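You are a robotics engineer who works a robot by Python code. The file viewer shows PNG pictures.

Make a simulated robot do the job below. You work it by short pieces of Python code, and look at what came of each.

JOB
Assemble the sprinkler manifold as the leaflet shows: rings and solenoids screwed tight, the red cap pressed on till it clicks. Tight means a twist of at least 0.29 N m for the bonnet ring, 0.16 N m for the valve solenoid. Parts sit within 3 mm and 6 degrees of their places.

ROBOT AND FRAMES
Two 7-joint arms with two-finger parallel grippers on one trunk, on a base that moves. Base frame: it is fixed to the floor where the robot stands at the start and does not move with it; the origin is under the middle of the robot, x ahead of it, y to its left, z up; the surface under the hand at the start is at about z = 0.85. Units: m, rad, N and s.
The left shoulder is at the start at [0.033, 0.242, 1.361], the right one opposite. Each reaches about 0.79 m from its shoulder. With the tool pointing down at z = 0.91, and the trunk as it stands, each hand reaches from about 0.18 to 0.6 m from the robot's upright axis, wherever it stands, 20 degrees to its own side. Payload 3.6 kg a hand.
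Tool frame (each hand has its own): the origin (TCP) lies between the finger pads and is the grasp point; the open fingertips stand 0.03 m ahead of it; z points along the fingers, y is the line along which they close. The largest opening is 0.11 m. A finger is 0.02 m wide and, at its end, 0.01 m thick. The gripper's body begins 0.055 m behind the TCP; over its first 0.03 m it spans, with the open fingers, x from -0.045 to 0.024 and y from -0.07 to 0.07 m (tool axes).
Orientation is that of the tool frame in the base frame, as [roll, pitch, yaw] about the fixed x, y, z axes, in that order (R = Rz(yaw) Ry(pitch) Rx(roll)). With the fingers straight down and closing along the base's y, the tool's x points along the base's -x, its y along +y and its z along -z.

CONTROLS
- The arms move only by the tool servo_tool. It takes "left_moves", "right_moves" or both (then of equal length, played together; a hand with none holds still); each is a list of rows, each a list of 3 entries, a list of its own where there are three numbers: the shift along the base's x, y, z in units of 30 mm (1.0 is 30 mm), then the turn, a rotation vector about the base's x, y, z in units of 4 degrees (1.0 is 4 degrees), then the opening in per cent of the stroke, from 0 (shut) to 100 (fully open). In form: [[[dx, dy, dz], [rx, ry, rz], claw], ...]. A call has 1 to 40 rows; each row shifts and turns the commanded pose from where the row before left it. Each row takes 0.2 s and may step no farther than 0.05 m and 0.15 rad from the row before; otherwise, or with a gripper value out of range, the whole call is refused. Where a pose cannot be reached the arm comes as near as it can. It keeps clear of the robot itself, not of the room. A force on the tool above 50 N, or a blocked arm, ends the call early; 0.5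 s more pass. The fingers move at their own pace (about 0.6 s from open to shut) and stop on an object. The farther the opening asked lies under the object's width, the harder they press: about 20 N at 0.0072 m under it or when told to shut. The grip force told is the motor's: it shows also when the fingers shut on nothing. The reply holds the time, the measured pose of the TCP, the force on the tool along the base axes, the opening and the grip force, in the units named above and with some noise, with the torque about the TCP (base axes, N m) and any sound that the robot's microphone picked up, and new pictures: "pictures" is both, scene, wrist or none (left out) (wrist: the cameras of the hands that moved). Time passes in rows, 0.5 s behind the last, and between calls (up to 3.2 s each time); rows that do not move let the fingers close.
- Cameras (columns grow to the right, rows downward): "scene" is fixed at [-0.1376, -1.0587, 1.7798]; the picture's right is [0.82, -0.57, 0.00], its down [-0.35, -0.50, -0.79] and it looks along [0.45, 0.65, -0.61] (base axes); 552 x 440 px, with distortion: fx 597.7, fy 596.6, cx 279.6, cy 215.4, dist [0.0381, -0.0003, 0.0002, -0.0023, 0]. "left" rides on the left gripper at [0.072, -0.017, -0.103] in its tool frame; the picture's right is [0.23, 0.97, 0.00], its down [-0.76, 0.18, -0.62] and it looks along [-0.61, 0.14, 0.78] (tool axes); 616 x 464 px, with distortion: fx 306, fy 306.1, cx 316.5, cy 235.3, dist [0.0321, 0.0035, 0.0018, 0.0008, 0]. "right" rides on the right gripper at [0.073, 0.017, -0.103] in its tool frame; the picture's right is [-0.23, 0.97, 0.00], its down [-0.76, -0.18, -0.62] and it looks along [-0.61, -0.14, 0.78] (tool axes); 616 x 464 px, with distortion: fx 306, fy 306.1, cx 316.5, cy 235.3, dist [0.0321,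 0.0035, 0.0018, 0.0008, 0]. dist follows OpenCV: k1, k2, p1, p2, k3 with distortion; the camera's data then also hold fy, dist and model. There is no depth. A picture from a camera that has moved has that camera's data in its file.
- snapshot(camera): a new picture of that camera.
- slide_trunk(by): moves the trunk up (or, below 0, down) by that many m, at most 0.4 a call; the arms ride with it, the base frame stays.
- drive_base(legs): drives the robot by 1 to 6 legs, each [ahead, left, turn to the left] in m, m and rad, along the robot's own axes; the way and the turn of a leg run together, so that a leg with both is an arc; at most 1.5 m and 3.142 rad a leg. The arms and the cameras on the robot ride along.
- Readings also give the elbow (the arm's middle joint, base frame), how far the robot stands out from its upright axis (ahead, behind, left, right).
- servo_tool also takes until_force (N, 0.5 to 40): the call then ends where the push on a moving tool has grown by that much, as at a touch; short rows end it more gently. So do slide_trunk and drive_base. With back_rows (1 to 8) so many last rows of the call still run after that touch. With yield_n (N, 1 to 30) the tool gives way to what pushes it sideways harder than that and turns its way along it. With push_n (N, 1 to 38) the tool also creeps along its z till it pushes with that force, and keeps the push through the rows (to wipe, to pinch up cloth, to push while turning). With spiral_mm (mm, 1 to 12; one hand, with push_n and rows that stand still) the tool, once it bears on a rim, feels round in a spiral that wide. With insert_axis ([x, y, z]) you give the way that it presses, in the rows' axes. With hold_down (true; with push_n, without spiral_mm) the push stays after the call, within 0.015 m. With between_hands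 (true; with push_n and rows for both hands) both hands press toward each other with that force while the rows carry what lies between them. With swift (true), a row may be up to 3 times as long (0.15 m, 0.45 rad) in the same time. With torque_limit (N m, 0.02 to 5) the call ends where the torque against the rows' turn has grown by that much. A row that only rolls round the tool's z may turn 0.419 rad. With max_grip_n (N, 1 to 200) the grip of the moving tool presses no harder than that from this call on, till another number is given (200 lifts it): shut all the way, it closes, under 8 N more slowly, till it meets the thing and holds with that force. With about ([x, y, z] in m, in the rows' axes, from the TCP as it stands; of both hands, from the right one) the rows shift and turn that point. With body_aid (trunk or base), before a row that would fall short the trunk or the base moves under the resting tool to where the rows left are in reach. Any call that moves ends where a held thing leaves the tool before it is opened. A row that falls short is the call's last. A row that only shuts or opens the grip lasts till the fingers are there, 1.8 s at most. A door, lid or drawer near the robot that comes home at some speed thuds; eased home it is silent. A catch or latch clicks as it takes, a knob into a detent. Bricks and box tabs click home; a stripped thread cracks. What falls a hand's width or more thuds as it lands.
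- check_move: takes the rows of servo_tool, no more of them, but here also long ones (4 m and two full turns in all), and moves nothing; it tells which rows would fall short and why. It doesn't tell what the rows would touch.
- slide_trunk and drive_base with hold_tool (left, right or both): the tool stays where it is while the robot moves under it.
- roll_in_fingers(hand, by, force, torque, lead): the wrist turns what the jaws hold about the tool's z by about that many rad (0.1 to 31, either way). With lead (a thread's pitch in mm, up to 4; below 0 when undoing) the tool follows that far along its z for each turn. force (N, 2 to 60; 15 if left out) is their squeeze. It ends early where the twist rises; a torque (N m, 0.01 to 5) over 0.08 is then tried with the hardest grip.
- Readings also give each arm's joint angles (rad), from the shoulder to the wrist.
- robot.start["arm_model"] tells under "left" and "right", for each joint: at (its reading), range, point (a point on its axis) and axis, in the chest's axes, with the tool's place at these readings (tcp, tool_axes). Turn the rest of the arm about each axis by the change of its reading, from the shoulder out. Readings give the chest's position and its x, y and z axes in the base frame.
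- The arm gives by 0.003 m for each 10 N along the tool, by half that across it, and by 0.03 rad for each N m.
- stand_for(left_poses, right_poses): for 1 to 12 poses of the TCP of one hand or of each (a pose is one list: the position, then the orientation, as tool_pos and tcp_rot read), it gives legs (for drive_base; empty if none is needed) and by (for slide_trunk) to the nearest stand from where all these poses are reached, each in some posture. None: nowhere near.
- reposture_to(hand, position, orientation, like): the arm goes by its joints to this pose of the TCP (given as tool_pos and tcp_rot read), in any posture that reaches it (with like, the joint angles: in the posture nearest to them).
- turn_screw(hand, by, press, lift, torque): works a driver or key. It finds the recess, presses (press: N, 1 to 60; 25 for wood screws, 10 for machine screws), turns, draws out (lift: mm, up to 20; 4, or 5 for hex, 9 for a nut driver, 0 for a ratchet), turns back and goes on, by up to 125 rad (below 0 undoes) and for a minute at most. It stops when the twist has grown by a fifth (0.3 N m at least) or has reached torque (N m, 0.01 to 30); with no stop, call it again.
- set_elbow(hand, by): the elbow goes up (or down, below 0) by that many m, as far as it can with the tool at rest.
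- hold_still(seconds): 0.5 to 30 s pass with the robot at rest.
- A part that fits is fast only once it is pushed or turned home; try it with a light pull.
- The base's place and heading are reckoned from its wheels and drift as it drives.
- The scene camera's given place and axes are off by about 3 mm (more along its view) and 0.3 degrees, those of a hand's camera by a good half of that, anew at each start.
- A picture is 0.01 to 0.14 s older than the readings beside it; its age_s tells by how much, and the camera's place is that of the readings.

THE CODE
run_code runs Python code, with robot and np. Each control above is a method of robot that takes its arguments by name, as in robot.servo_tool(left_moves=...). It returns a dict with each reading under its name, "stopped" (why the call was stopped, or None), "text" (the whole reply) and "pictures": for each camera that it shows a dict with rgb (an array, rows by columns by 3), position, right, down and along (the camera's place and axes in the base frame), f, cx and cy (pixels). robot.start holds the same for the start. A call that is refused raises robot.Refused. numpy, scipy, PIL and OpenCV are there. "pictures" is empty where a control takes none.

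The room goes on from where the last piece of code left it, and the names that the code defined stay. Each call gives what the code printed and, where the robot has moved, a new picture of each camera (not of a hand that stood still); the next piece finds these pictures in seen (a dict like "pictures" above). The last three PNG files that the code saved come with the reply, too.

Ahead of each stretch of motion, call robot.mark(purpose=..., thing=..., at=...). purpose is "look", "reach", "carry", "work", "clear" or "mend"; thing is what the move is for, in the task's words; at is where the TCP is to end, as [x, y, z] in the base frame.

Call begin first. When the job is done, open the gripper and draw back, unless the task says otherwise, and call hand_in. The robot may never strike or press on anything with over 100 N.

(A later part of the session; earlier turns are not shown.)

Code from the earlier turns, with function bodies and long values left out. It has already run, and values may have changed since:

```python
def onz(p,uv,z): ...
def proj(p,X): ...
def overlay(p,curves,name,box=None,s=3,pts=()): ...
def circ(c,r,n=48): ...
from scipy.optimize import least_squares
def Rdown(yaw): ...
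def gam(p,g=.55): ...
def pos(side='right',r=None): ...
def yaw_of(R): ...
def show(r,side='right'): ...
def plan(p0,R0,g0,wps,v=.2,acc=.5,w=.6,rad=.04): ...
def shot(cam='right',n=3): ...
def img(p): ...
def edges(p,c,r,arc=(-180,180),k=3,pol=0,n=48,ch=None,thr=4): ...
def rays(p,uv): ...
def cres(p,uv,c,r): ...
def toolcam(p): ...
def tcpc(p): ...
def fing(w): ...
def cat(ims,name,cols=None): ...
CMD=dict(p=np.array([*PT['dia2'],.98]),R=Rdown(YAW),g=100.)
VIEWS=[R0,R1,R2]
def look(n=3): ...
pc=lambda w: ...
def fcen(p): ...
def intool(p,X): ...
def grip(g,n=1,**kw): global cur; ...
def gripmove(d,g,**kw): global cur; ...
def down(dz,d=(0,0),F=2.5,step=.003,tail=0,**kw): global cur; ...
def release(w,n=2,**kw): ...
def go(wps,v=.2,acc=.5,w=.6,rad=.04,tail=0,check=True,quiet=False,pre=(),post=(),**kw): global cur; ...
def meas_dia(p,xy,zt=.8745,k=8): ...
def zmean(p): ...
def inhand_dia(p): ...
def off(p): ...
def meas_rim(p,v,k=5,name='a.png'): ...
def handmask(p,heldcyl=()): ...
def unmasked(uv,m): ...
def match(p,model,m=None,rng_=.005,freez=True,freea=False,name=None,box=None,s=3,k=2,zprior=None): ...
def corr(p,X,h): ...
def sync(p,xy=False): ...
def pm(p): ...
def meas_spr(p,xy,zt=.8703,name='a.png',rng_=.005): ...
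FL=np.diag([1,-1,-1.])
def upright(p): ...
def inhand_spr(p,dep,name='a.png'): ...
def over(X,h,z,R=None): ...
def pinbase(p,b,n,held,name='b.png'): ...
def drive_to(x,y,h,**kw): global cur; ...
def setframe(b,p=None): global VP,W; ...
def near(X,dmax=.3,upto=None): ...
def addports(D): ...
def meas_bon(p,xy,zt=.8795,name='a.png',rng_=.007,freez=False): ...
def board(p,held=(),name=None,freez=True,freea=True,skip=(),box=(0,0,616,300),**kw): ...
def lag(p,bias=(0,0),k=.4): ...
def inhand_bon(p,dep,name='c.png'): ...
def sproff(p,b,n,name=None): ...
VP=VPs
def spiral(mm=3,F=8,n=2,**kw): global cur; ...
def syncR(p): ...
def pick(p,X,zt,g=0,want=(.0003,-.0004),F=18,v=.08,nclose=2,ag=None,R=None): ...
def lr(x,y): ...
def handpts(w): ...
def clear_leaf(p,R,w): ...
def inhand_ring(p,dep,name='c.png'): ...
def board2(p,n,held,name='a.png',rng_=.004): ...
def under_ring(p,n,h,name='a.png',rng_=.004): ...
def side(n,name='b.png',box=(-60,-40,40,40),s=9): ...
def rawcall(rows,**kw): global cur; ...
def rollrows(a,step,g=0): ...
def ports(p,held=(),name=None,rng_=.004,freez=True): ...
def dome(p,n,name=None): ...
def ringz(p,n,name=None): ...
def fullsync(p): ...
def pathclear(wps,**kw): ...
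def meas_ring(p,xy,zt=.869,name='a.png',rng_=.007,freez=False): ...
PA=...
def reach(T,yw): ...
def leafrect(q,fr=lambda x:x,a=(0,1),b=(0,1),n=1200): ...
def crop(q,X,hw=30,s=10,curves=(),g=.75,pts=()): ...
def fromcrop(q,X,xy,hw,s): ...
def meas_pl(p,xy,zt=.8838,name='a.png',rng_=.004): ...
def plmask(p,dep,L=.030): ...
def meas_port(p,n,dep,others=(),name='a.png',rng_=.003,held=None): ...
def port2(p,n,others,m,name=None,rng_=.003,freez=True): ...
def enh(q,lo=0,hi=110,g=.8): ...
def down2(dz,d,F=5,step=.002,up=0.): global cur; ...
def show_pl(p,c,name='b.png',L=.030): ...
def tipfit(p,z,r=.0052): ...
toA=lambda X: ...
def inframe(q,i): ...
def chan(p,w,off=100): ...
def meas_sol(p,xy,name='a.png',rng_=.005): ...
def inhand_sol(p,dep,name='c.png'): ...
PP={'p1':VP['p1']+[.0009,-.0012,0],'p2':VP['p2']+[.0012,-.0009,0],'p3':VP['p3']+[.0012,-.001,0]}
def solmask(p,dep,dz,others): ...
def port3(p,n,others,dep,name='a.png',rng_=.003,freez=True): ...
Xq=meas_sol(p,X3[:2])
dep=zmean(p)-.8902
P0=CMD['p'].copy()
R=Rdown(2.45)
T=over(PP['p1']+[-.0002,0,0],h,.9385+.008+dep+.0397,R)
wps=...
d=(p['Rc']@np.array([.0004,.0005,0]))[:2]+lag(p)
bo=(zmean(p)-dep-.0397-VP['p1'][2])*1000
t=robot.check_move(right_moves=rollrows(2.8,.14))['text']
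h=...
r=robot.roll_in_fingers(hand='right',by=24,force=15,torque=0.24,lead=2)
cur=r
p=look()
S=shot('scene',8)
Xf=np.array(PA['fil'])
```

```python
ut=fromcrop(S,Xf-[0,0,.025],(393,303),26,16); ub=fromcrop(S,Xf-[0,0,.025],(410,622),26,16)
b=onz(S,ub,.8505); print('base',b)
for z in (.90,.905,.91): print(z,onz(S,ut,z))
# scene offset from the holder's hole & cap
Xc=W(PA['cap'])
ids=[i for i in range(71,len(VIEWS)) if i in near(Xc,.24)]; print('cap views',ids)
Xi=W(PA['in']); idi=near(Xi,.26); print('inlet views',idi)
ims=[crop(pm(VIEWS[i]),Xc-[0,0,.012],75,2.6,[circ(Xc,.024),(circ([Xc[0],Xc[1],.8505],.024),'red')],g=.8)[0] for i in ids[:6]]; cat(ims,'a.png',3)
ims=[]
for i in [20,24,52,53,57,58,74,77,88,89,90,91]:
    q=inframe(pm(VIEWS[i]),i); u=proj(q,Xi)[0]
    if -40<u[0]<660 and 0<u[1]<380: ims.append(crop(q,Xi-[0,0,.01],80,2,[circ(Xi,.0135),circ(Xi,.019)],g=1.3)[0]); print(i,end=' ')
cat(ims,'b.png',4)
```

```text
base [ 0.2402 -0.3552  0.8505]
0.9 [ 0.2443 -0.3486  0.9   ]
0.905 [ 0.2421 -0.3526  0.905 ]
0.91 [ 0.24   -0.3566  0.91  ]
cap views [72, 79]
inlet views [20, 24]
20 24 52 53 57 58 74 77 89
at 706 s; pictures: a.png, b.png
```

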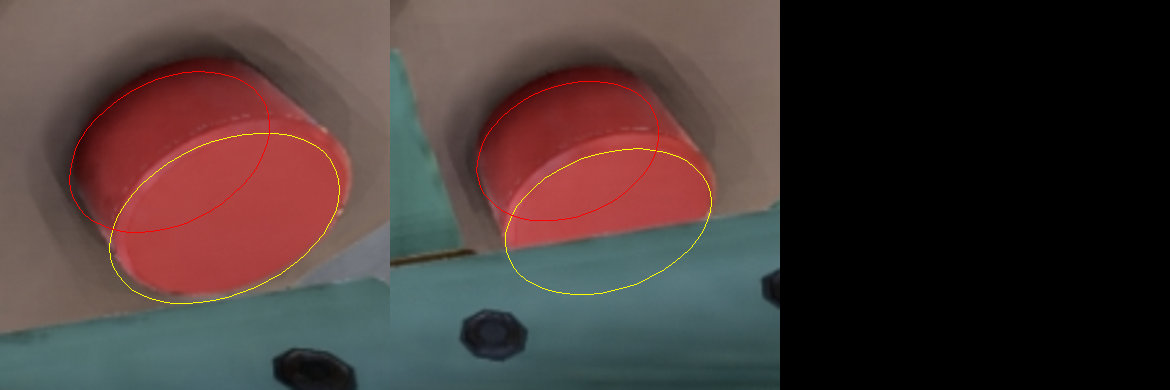

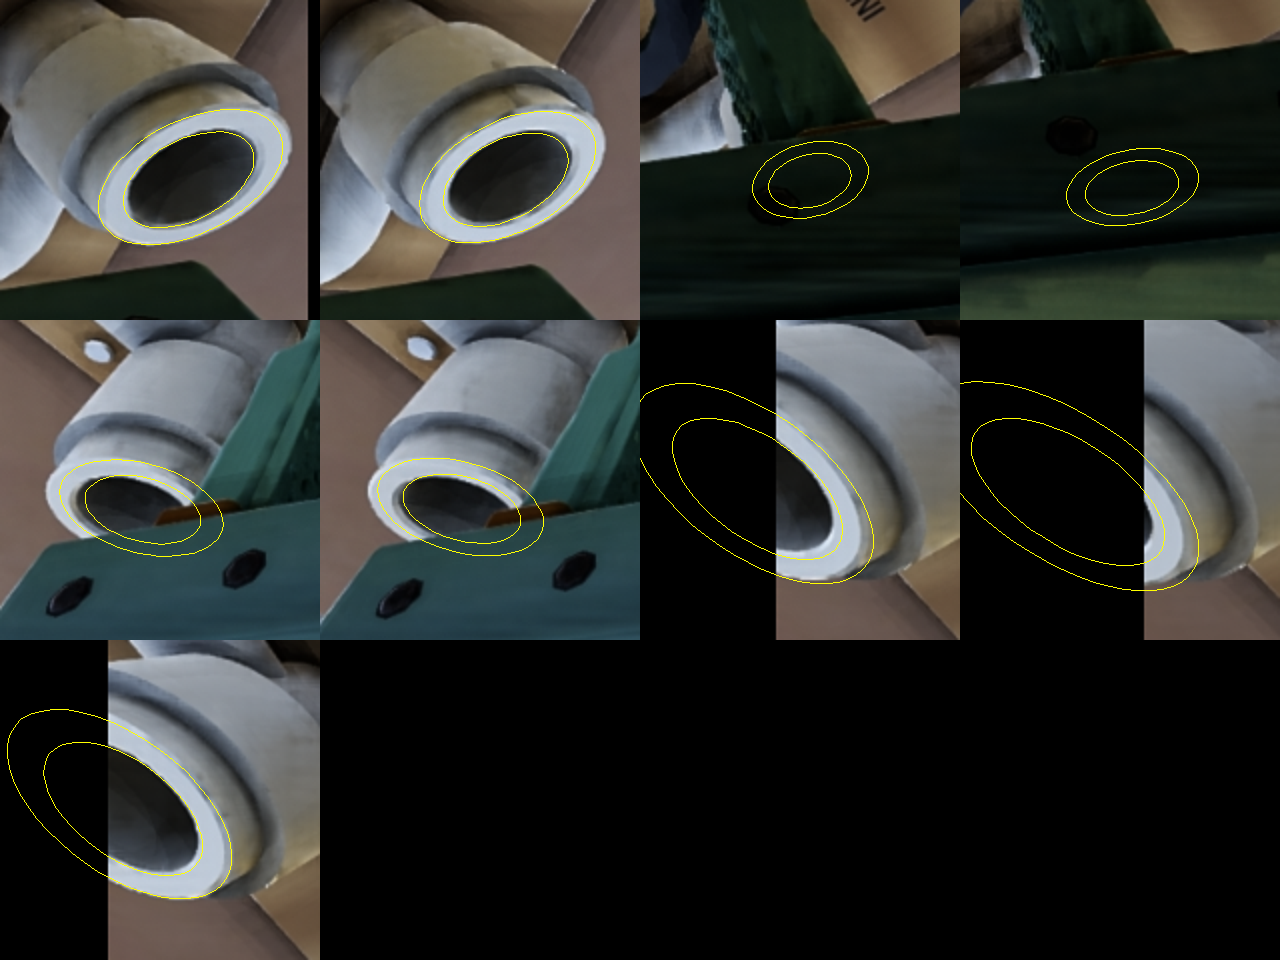

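```python
def multifit(qs,c0,circs,masks=None,it=5,k0=5,w=.3,fixz=(),chs=None):
    """circs: (z,r,arc,pol); fits xy, each z and r, and a small offset per view"""
    n=len(circs); x=np.r_[c0[:2],[c[0] for c in circs],[c[1] for c in circs],np.zeros(3*len(qs))]; x0=x.copy()
    for t in range(it):
        E=[]
        for j,q in enumerate(qs):
            o=np.r_[x[:2],0]+x[2+2*n+3*j:5+2*n+3*j]; row=[]
            for i,(z,r_,arc,pol) in enumerate(circs):
                e=edges(q if chs is None or chs[i] is None else chan(q,chs[i]),o+[0,0,x[2+i]],x[2+n+i],arc,k0 if t<2 else 2.5,pol,int((arc[1]-arc[0])/5))
                if len(e) and masks is not None: e=e[unmasked(e,masks[j])]
                row.append(e)
            E.append(row)
        def f(x):
            out=[x[2+2*n:]*1000*w*3]+[[(x[2+i]-x0[2+i])*1e5] for i in fixz]
            for j,(q,row) in enumerate(zip(qs,E)):
                o=np.r_[x[:2],0]+x[2+2*n+3*j:5+2*n+3*j]
                for i,e in enumerate(row):
                    if len(e): out.append(cres(q,e,o+[0,0,x[2+i]],x[2+n+i])*1000)
            return np.concatenate(out)
        s=least_squares(f,x,loss='soft_l1',f_scale=.25,x_scale=1e-3); x=s.x
    print('   xy',x[:2],'z',x[2:2+n],'r',x[2+n:2+2*n],'mad',np.median(abs(s.fun)).round(3),'offs',(x[2+2*n:]*1000).round(1))
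    cur_=[[circ(np.r_[x[:2],x[2+i]]+x[2+2*n+3*j:5+2*n+3*j],x[2+n+i]) for i in range(n)] for j in range(len(qs))]
    return x[:2],x[2:2+n],x[2+n:2+2*n],cur_
ids=[20,24,21,25,57,58,74,89]; qs=[inframe(pm(VIEWS[i]),i) for i in ids]; ms=[handmask(VIEWS[i]) for i in ids]
xy,zs,rs,cv_=multifit(qs,Xi,[(.95,.013,(-180,180),1),(.95,.0193,(-80,80),0),(.938,.024,(110,250),0)],ms)
cat([crop(q,Xi-[0,0,.008],70,2.2,c,g=1.3)[0] for q,c in zip(qs,cv_)],'a.png',4)
INL=np.r_[xy,zs[0]]
ids=[71,72,79,103]; ids[-1]=len(VIEWS)-2; qs=[pm(VIEWS[i]) for i in ids]; ms=[handmask(VIEWS[i]) for i in ids]
xy,zs,rs,cv_=multifit(qs,Xc+[-.001,-.003,0],[(.878,.0245,(-75,75),-1),(.8505,.0245,(110,250),-1)],ms,fixz=(1,),chs=[(2,-2,0),(2,-2,0)],k0=6)
cat([crop(q,Xc-[0,0,.012],70,2.2,c,g=.8)[0] for q,c in zip(qs,cv_)],'b.png',4); CAP=np.r_[xy,zs[0]]
crop(S,CAP,20,12,[circ(CAP,.0245),circ([*xy,.8505],.0245)])[0].save('c.png')
Xf=np.array([.2425,-.352,.9085])
for yw in (1.2,1.6):
    P0=CMD['p']; wps=[(P0+[0,0,.054],None,None),([.39,-.16,1.0],Rdown((yw+2.45)/2),None),([Xf[0]+.02,Xf[1]+.02,.985],Rdown(yw),pc(.05)),([Xf[0],Xf[1],.955],None,None),([Xf[0],Xf[1],.92],None,None)]
    print(robot.check_move(right_moves=plan(P0,CMD['R'],CMD['g'],wps,v=.24))['text'])
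```

```text
xy [0.4832 0.3914] z [0.9487 0.949  0.9421] r [0.0133 0.0199 0.0263] mad 0.093 offs [-0.2 -0.3 -0.3 -0.3 -0.1 -0.4 -0.3  0.8  0.3 -0.1  0.  -0.2  0.8  1.4  0.2 -0.1  1.2  0.1  1.8 -0.8 -0.   0.8 -1.2  0.2]
   xy [ 0.2994 -0.0862] z [0.8811 0.8505] r [0.0239 0.0242] mad 0.085 offs [-0.1  0.7  0.1  0.1  0.1 -0.4  0.9 -0.3 -0.7 -0.9 -0.2  0.4]
right hand would fall short: row 10, 11 (row 10: joint 4 at its end (1 is at the shoulder); short by 0.01 m and 0.035 rad; another posture of the arm reaches the last pose; with body_aid the robot looks for a place from which the rows are in reach)
right hand would fall short: row 10, 11 (row 10: joint 4 at its end (1 is at the shoulder); short by 0.045 m and 0.087 rad; another posture of the arm reaches the last pose; with body_aid the robot looks for a place from which the rows are in reach)
at 706 s; pictures: scene, a.png, b.png, c.png
```

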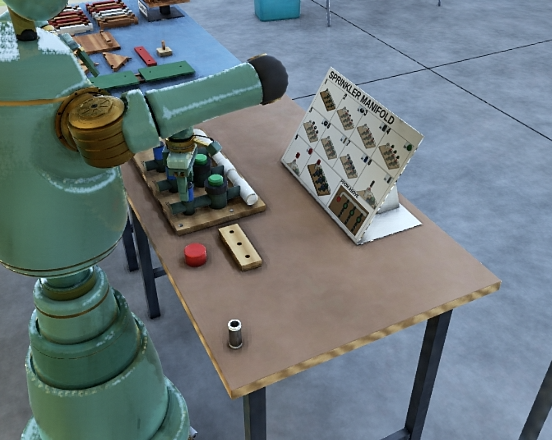

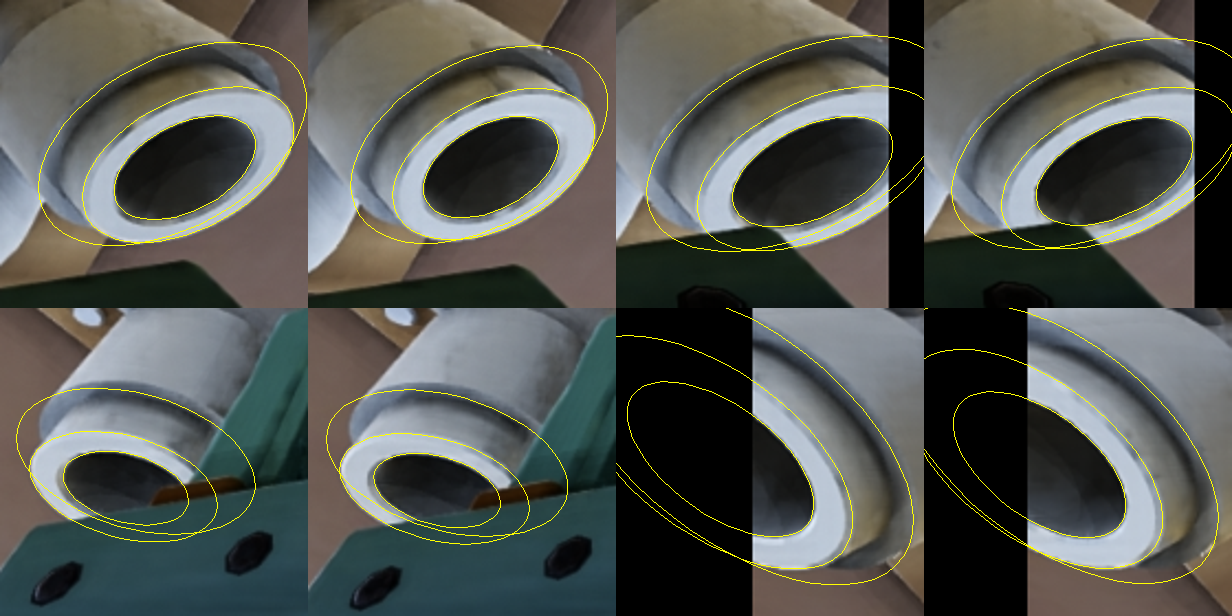

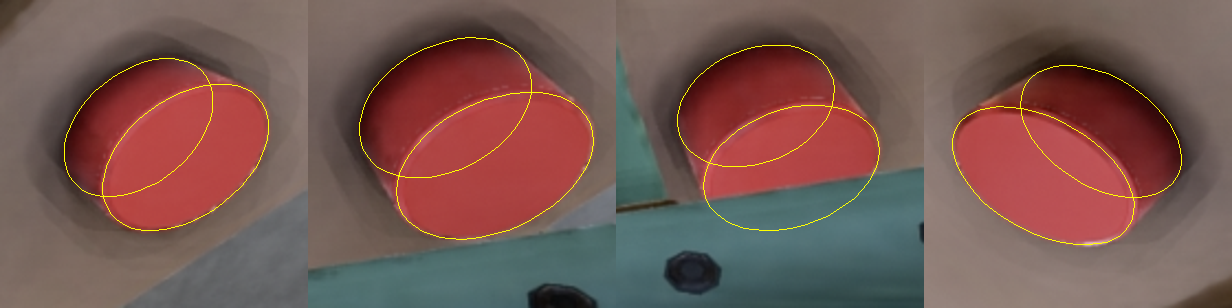

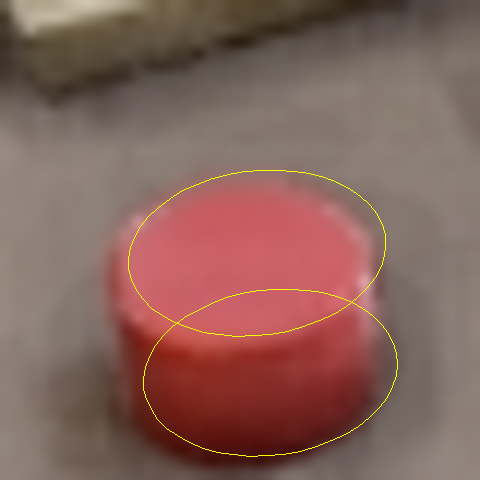

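```python
Xf=np.array([.2455,-.354,.9085]); P0=CMD['p'].copy()
wps=[(P0+[0,0,.048],Rdown(2.44),None),([.415,-.13,.995],Rdown(1.9),None),([.345,-.32,.975],Rdown(1.15),pc(.048)),([Xf[0]+.012,Xf[1]-.002,.962],Rdown(.85),None),([Xf[0],Xf[1],.953],Rdown(.8),None)]
pathclear(wps,v=.24,rad=.06)
robot.mark(purpose='reach',thing='filter',at=[float(Xf[0]),float(Xf[1]),0.925])
r=go(wps,v=.24,rad=.06,tail=2)
p=look(6); Rf_a=p; crop(p,Xf-[0,0,.025],55,8,[circ(Xf,.013),circ([Xf[0],Xf[1],.8505],.013)],g=1)[0].save('a.png')
```

```text
leaflet room [0.297 0.31  0.301 0.283 0.265 0.25  0.244 0.244 0.249 0.256 0.263 0.271 0.288 0.316 0.35  0.368 0.372]
   17 every row is in reach
t709.5 stop=None pos=[ 0.2446 -0.3549  0.9535] yaw=0.802 z=[-0.    -0.004 -1.   ] F=[0.4, 0.1, 0.0] M=[-0.03, -0.02, -0.01] w=0.0482 gf=0.1
   q [1.737, 2.372, -2.068, 2.386, 1.66, -1.569, -0.108] el [-0.0299, -0.3899, 1.2283] chest [0.0806, 0.1077, 1.2585]
    right joints allow a turn about the tool's z of : [3.142, -2.967]
    right_mean force : [-0.91, 0.31, -0.38]
   cam-tcp [ 0.2447 -0.3553  0.9548] -cmd [-0.7935 -1.3094  1.8361] read-cmd [-0.9 -0.9  0.5] zc [-0.0032 -0.0041 -1.    ]
at 709 s; pictures: scene, right, a.png
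```

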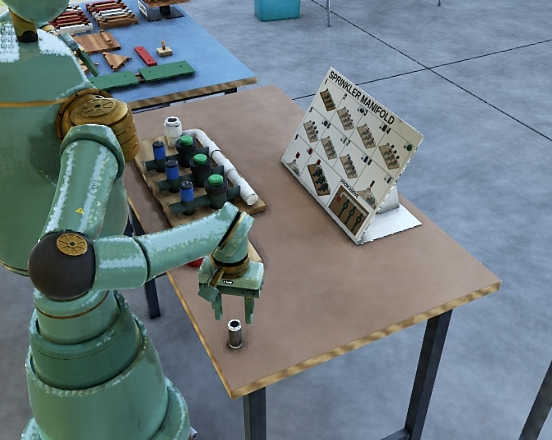

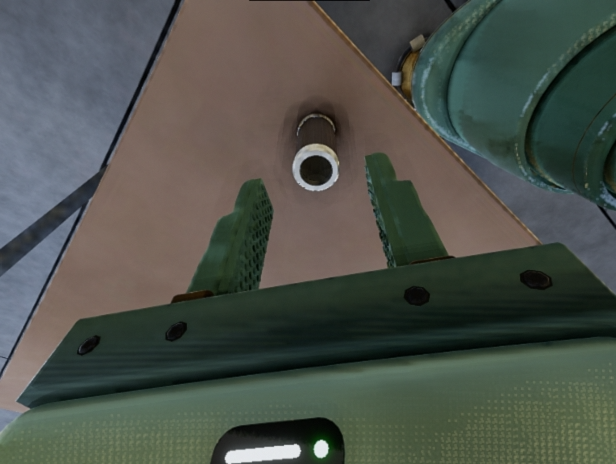

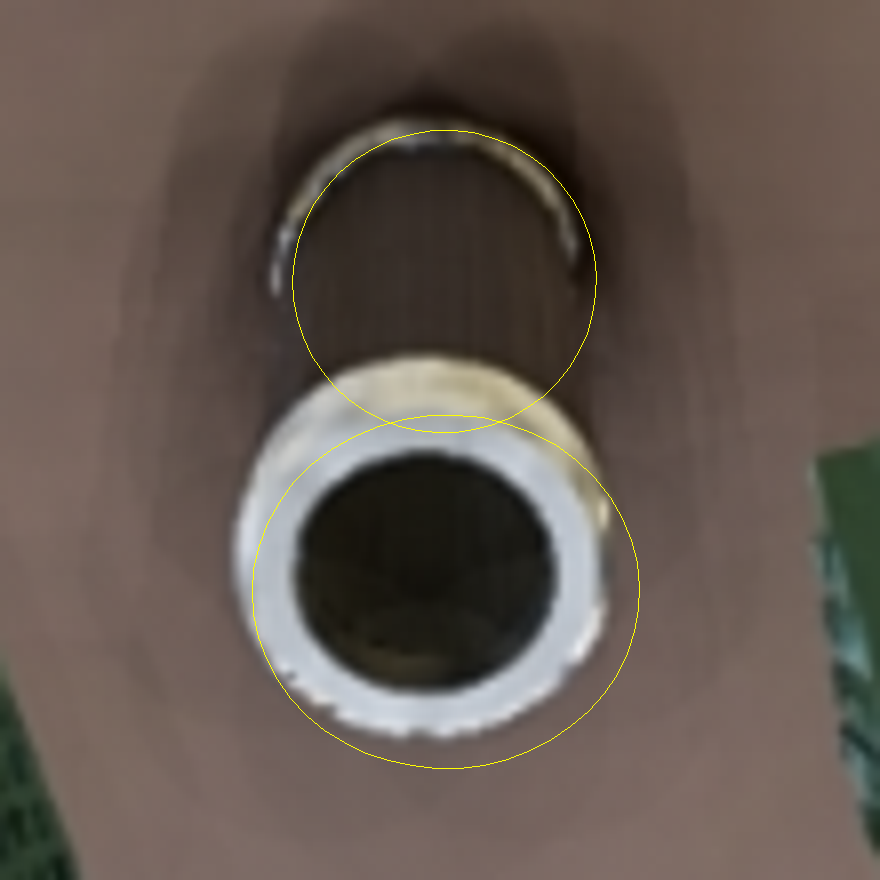

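```python
dz=p['tc'][2]-zmean(p); zb=.8505+dz
x=np.array([.2455+.0005,-.354-.0016,.9075,.0126,.0088,.008])
for it in range(5):
    k=4 if it<2 else 2
    c=x[:2]
    E=[edges(p,[*c,zb+.0005],x[3],(100,260),k if it>1 else 2.5,-1,32),edges(p,[*c,x[2]],x[3],(-80,80),k,-1,32),edges(p,[*c,x[2]],x[4],(-180,180),k,1,60),edges(p,[*c,x[2]-x[5]],x[3],(100,260),k,-1,32)]
    f=lambda x:np.concatenate([cres(p,e,[x[0],x[1],z],r_)*1000 for e,z,r_ in zip(E,(zb+.0005,x[2],x[2],x[2]-x[5]),(x[3],x[3],x[4],x[3]))])
    s=least_squares(f,x,loss='cauchy',f_scale=.25,x_scale=1e-3); x=s.x
print(x,x[2]-zb,np.median(abs(s.fun)),[len(e) for e in E]); c=x[:2]
crop(p,Xf-[0,0,.025],55,8,[circ([*c,z],r_) for z,r_ in zip((zb,x[2],x[2],x[2]-x[5]),(x[3],x[3],x[4],x[3]))],g=1)[0].save('a.png')
Xq=np.r_[x[:3]]; print(intool(p,Xq)); FIL=x.copy()
S=shot('scene',8)
o=np.array([-.0055,-.001,0])
crop(S,Xf-[0,0,.025],26,14,[circ(o+[*c,x[2]-dz],x[3]),circ(o+[*c,.8505],x[3])],g=.8)[0].save('b.png')
```

```text
[ 0.2445 -0.3564  0.9091  0.0123  0.0087  0.0068] 0.057910105762329356 0.06543970435821111 [32, 32, 60, 32]
[ 0.0006 -0.0006  0.0458]
at 709 s; pictures: a.png, b.png
```

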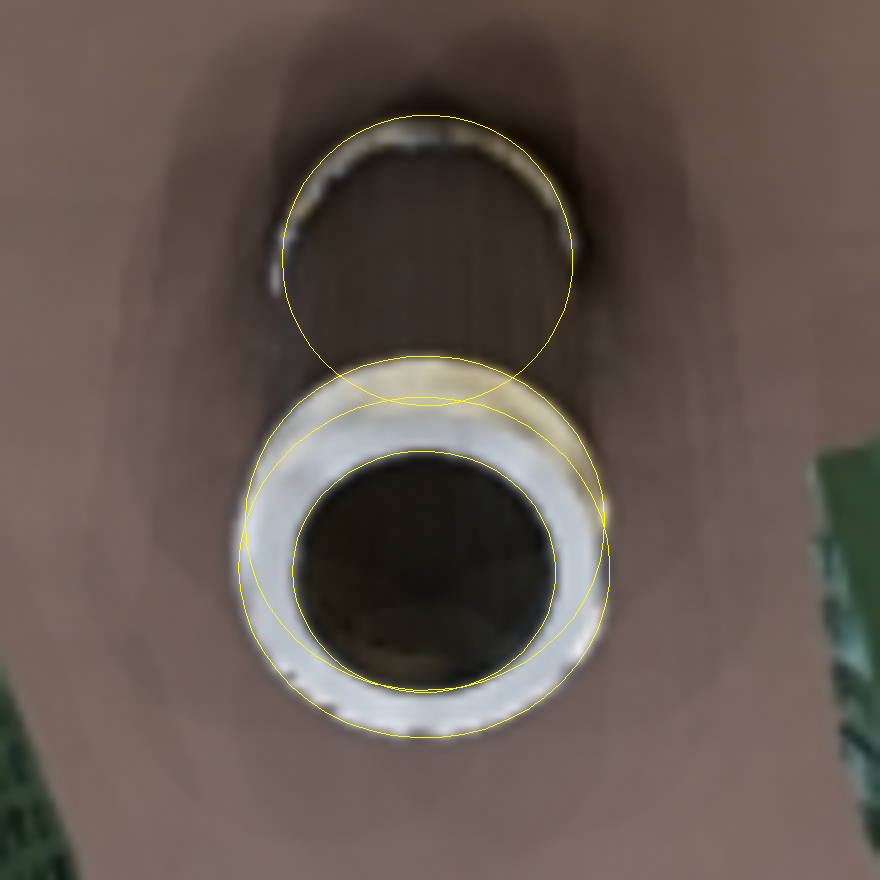

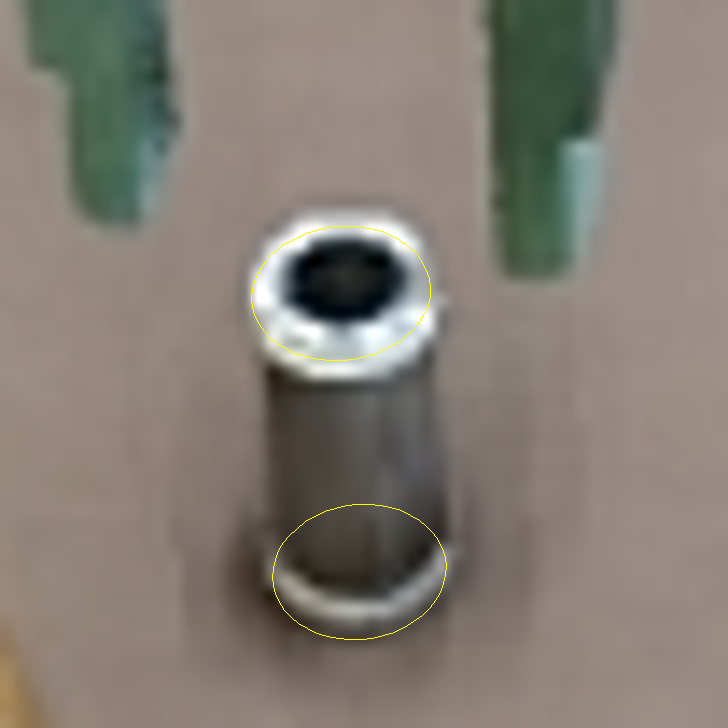

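```python
r=pick(p,Xq,.9255,F=20,want=(.0005,-.0003))
p=look(6); dep=zmean(p)-.9084; print(dep); Rf_b=p
def inhand_fil(p,dep,name='a.png'):
    f=upright(p); m=handmask(p); c=np.array([.0005,.0003,-dep]); b=c-[0,0,.0574]
    for it in range(4):
        k=4 if it<2 else 2
        E=[edges(f,c,.0123,(-80,80),k,-1,32),edges(f,c,.0087,(-180,180),k,1,60),edges(f,c-[0,0,.0068],.0123,(100,260),k,-1,32)]; E=[e[unmasked(e,m)] if len(e) else e for e in E]
        s=least_squares(lambda x:np.concatenate([cres(f,e,[x[0],x[1],c[2]-d_],r_)*1000 for e,d_,r_ in zip(E,(0,0,.0068),(.0123,.0087,.0123)) if len(e)]),c[:2],loss='cauchy',f_scale=.25,x_scale=1e-3); c[:2]=s.x
    print('   res',[(len(e),round(float(np.median(cres(f,e,c-[0,0,d_],r_)))*1000,2)) for e,d_,r_ in zip(E,(0,0,.0068),(.0123,.0087,.0123)) if len(e)])
    b[:2]=c[:2]
    for it in range(3):
        e=edges(f,b+[0,0,.0035],.0120,(110,250),2,1,32); s=least_squares(lambda x:cres(f,e,[x[0],x[1],b[2]+.0035],.0120)*1000,b[:2],loss='cauchy',f_scale=.25,x_scale=1e-3); b[:2]=s.x
    if name: crop(f,c-[0,0,.022],58,7,[circ(c,.0123),circ(c,.0087),circ(c-[0,0,.0068],.0123),(circ(b,.0123),'red')],g=.9)[0].save(name)
    print('   in hand top',FL@c,'foot',FL@b); return FL@c,FL@b
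ht,hb=inhand_fil(p,dep); ht0,hb0=ht,hb
```

```text
shift [ -0.6212  -1.0297 -28.6681]
t711.3 stop=None pos=[ 0.2458 -0.3551  0.9249] yaw=0.802 z=[-0.002 -0.005 -1.   ] F=[-0.9, -0.2, 0.9] M=[-0.01, 0.03, 0.01] w=0.024 gf=20.0
   q [1.67, 2.286, -2.168, 2.328, 1.522, -1.375, -0.12] el [-0.0082, -0.4037, 1.2434] chest [0.0793, 0.1089, 1.2614]
    right joints allow a turn about the tool's z of : [3.142, -2.793]
    right_mean force : [-0.38, 0.06, 0.3]
   cam-tcp [ 0.2449 -0.3559  0.9252] -cmd [ 0.0447 -0.8763  0.9155] read-cmd [ 0.9212 -0.0703  0.5681] zc [-0.0022 -0.0028 -1.    ]
0.01667372225675723
   res [(21, -0.22), (54, 0.11), (23, -0.1)]
   in hand top [ 0.0008 -0.0003  0.0167] foot [-0.      0.0006  0.0741]
at 711 s; pictures: scene, right, a.png
```

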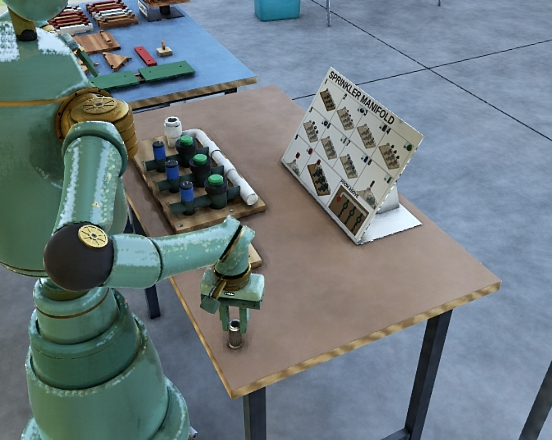

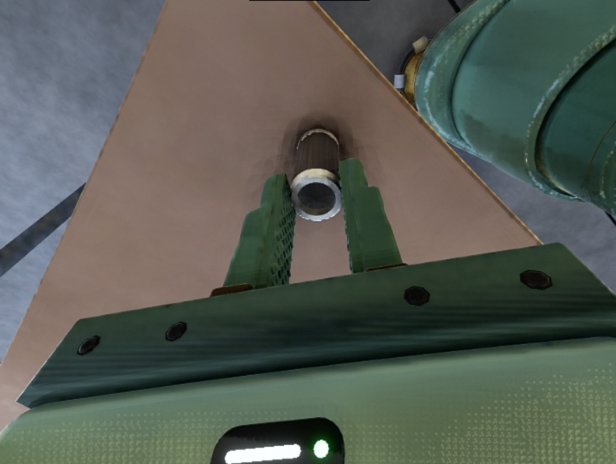

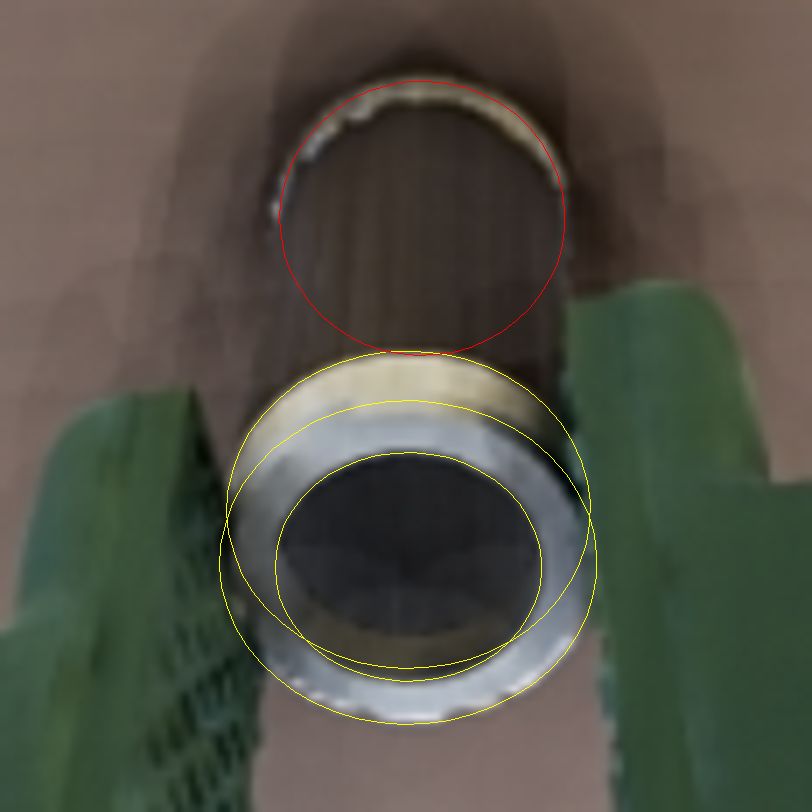

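```python
sync(p); P0=CMD['p'].copy(); bx_,by_,bh=cur['robot x, y, heading']; tgt=np.array([.036,.33]); mv=tgt-[bx_,by_]
R=Rdown(.75); T=over(INL,(.0005,.0003),1.052,R)-np.r_[mv,0]
wps=[(P0+[.004,-.002,.04],Rdown(.8),None),([.42,-.28,1.03],None,None),([.49,-.02,1.056],R,None),(T,None,None)]
pathclear(wps,v=.25,rad=.08)
robot.mark(purpose='carry',thing='filter into the inlet',at=[float(INL[0]),float(INL[1]),0.98])
r=go(wps,v=.25,rad=.08)
r=drive_to(tgt[0],tgt[1],bh)
p=look(8); fullsync(p); Rf_c=p
ht,hb=inhand_fil(p,dep,None)
crop(p,INL,60,7,[circ(INL,.0133),circ(INL,.0199)],g=1.1)[0].save('a.png')
L=shot('left',8); u,v=proj(L,INL)[0].astype(int); overlay(gam(L,1),[],None,(u-35,v-20,u+35,v+70),10).rotate(180).save('b.png')
```

```text
leaflet room [0.365 0.37  0.344 0.311 0.279 0.25  0.231 0.225 0.222 0.219 0.217 0.216 0.218 0.222 0.225 0.227 0.228]
   17 every row is in reach
t715.2 stop=None pos=[0.4952 0.1663 1.0532] yaw=0.752 z=[ 0.004 -0.003 -1.   ] F=[-0.1, 0.1, -0.9] M=[-0.02, 0.03, 0.0] w=0.024 gf=19.9
   q [1.717, 0.215, -1.693, 1.585, 2.164, -1.759, 1.309] el [0.4464, -0.1181, 1.2748] chest [0.0799, 0.1088, 1.2596]
    right joints allow a turn about the tool's z of : [2.443, -4.887]
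   leg [0.0226 0.2249] 0.0
t717.3 stop=None pos=[0.4833 0.3875 1.0529] yaw=0.752 z=[ 0.005 -0.001 -1.   ] F=[-0.1, 0.3, 0.0] M=[0.01, 0.03, -0.02] w=0.024 gf=19.7
   q [1.717, 0.216, -1.693, 1.585, 2.164, -1.759, 1.307] el [0.4365, 0.103, 1.2703] chest [0.0689, 0.329, 1.259]
   base [0.0333, 0.325, 0.152] [0.506, 0.32, 0.591, 0.341]
   cam-tcp [0.4851 0.3877 1.0522] -cmd [ 1.7675  0.2402 -0.715 ] read-cmd [0. 0. 0.] zc [ 0.004   0.0007 -1.    ]
   res [(22, -0.18), (55, 0.1), (22, -0.15)]
   in hand top [ 0.0008 -0.0002  0.0167] foot [0.0003 0.0005 0.0741]
at 717 s; pictures: scene, right, left, a.png, b.png
```

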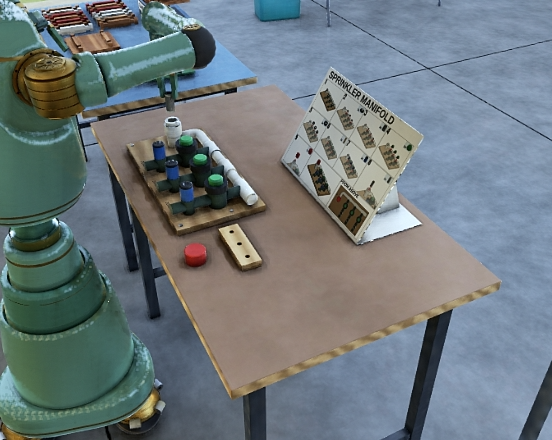

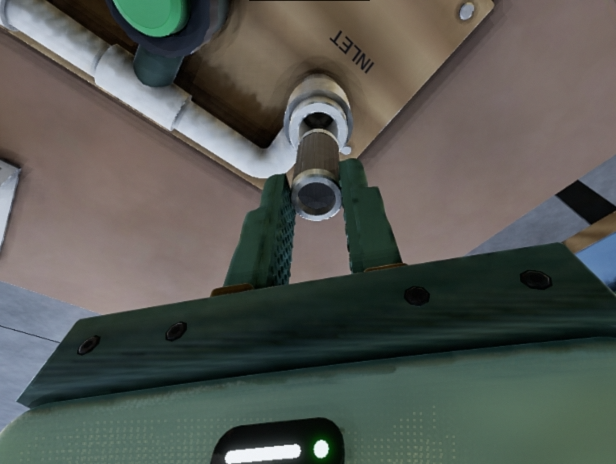

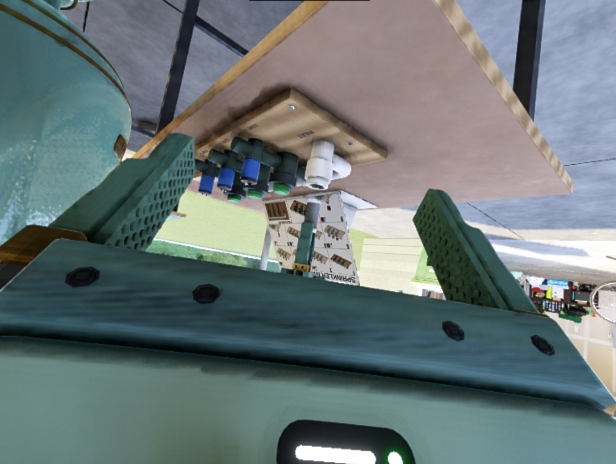

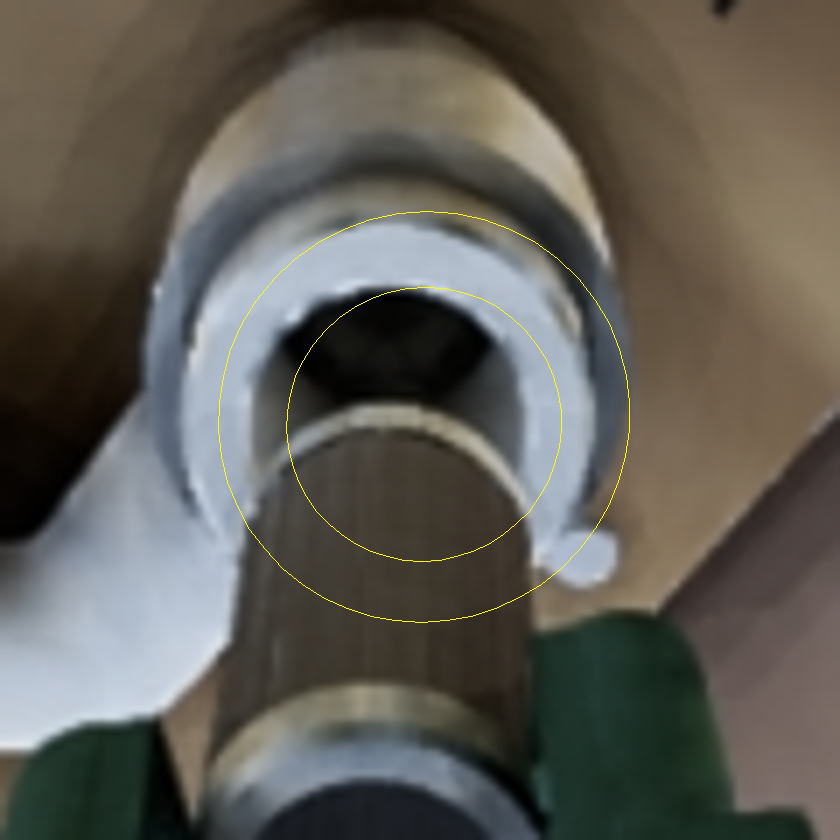

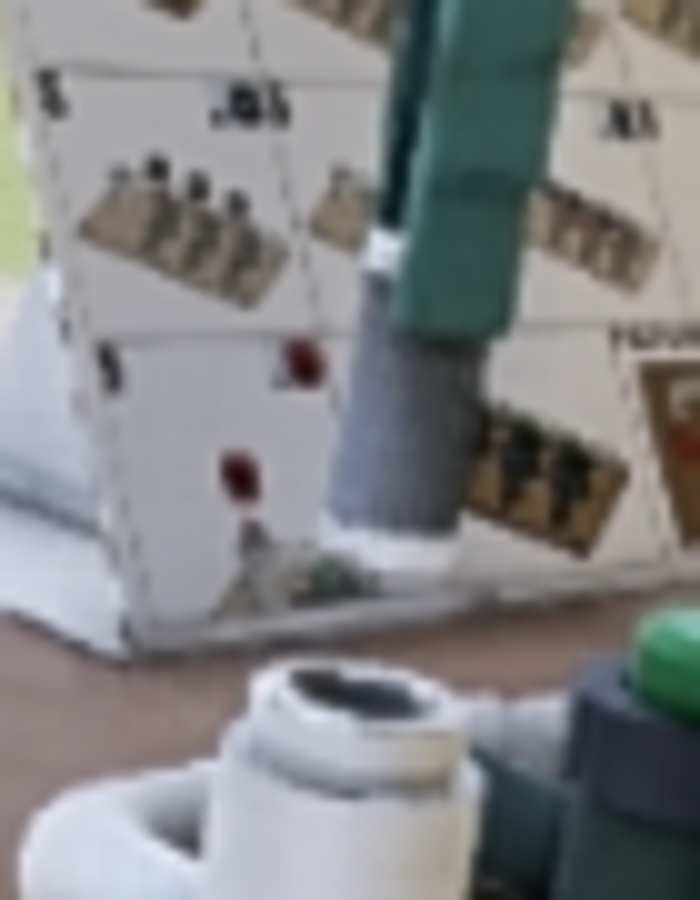

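```python
def meas_in(p,held,name='a.png',rng_=.005,c0=None):
    dz=p['tc'][2]-zmean(p); c=(INL if c0 is None else c0).copy(); c[2]=.9488+dz; m=handmask(p,held)
    C=match(p,[(c,.0133,(-180,180),1),(c,.0199,(-180,180),-1)],m,freez=False,rng_=rng_); c1=C[0]; print('   inlet tool',intool(p,c1),c1)
    C=match(p,[(c1,.0133,(-180,180),1)],m,freez=False,rng_=.0006); print('   bore only',intool(p,C[0]))
    if name: crop(p,c1,45,9,[circ(c1,.0133),circ(c1,.0199),(circ(c1-[0,0,.0115],.0243),'red')],g=1.1)[0].save(name)
    return c1,C[0]
ci,cb=meas_in(p,[(.0135,dep,dep+.059)])
# the foot's outer edge, seen against the dark bore
f=upright(p); b=FL@hb
for it in range(3):
    e=edges(f,b,.0123,(115,245),2,-1,32); s=least_squares(lambda x:cres(f,e,[x[0],x[1],b[2]],.0123)*1000,b[:2],loss='cauchy',f_scale=.25,x_scale=1e-3); b[:2]=s.x
print('foot outer',FL@b,len(e))
u,v=proj(L,INL)[0].astype(int); ax=np.array([ci+[0,0,z] for z in(-.03,.09)])
overlay(gam(L,1),[circ(ci,.0199),circ(ci+[0,0,.029],.0123),circ(ci+[0,0,.087],.0123),(ax,'red')],None,(u-22,v-12,u+22,v+58),14).rotate(180).save('b.png')
```

```text
match shift [-0.2792 -4.1319  0.    ] ang 0.0 res [(19, -0.47), (51, 0.06)] mad 0.244
   inlet tool [0.0022 0.0013 0.1037] [0.4829 0.3873 0.9484]
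   match shift [2.1822 1.1247 0.    ] ang 0.0 res [(39, -0.0)] mad 0.066
   bore only [-0.0001  0.0007  0.1037]
foot outer [0.0006 0.0007 0.0741] 30
at 717 s; pictures: a.png, b.png
```

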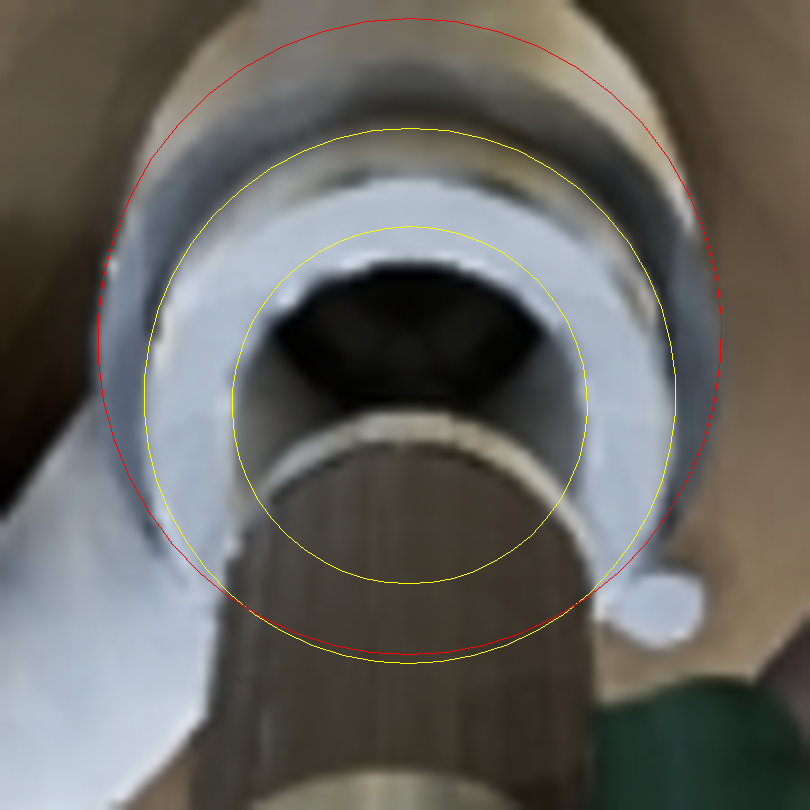

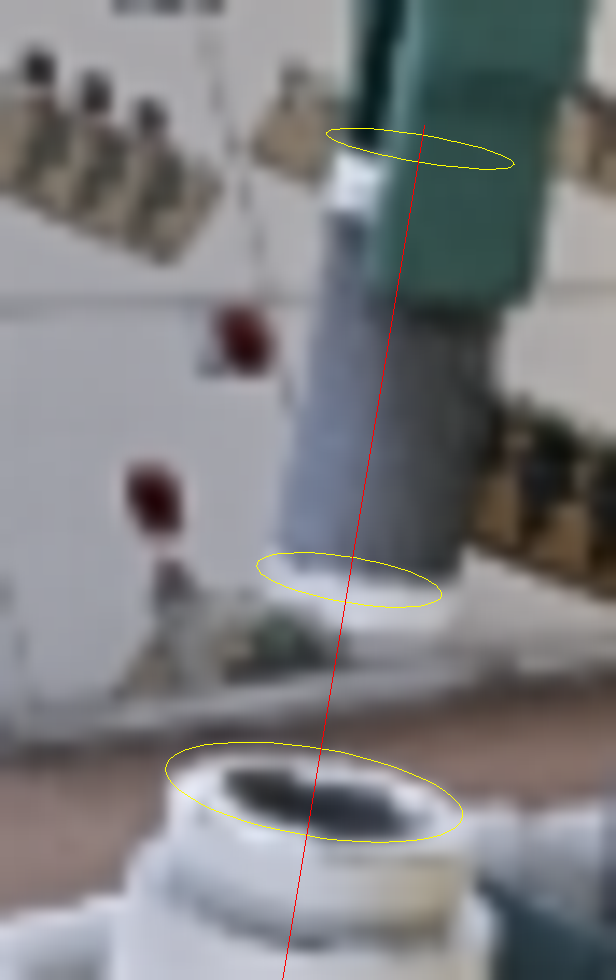

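```python
INL0=INL.copy(); INL=np.r_[cb[:2]+(p['tcp']-p['tc'])[:2]/2,.9488]; print(INL,INL-INL0)
d=(p['Rc']@np.array([-.0007,.0001,0]))[:2]
r=down(.0725,d,F=6,step=.0043)
p=look(6); print('tcp over inlet',(zmean(p)-INL[2])*1000,'filter top over inlet',(zmean(p)-dep-INL[2])*1000)
crop(p,INL,70,6,[],g=1)[0].save('a.png'); ht,hb=inhand_fil(p,dep,None)
L=shot('left',8); u,v=proj(L,INL)[0].astype(int); overlay(gam(L,1),[],None,(u-30,v-25,u+30,v+50),11).rotate(180).save('b.png')
```

```text
[0.4842 0.3883 0.9488] [ 0.001  -0.0031  0.0001]
t721.0 stop=None pos=[0.4845 0.3887 0.9818] yaw=0.756 z=[ 0.007 -0.001 -1.   ] F=[-0.3, 0.5, 5.7] M=[0.0, -0.06, -0.01] w=0.024 gf=19.9
   q [1.571, 0.201, -1.735, 1.539, 1.981, -1.66, 1.255] el [0.4341, 0.1075, 1.2298] chest [0.0678, 0.3303, 1.2608]
    right joints allow a turn about the tool's z of : [2.269, -4.538]
   went [  1.2   1.2 -71.1]
   cam-tcp [0.4842 0.389  0.9806] -cmd [-0.4459  0.8581  0.5108] read-cmd [-0.1257  0.5279  1.7575] zc [ 0.0063  0.0011 -1.    ]
tcp over inlet 32.37664763832182 filter top over inlet 15.702925381564592
   res [(22, -0.28), (55, 0.05), (19, -0.1)]
   in hand top [ 0.0007 -0.0002  0.0167] foot [0.0033 0.0003 0.0741]
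at 721 s; pictures: scene, right, a.png, b.png
```

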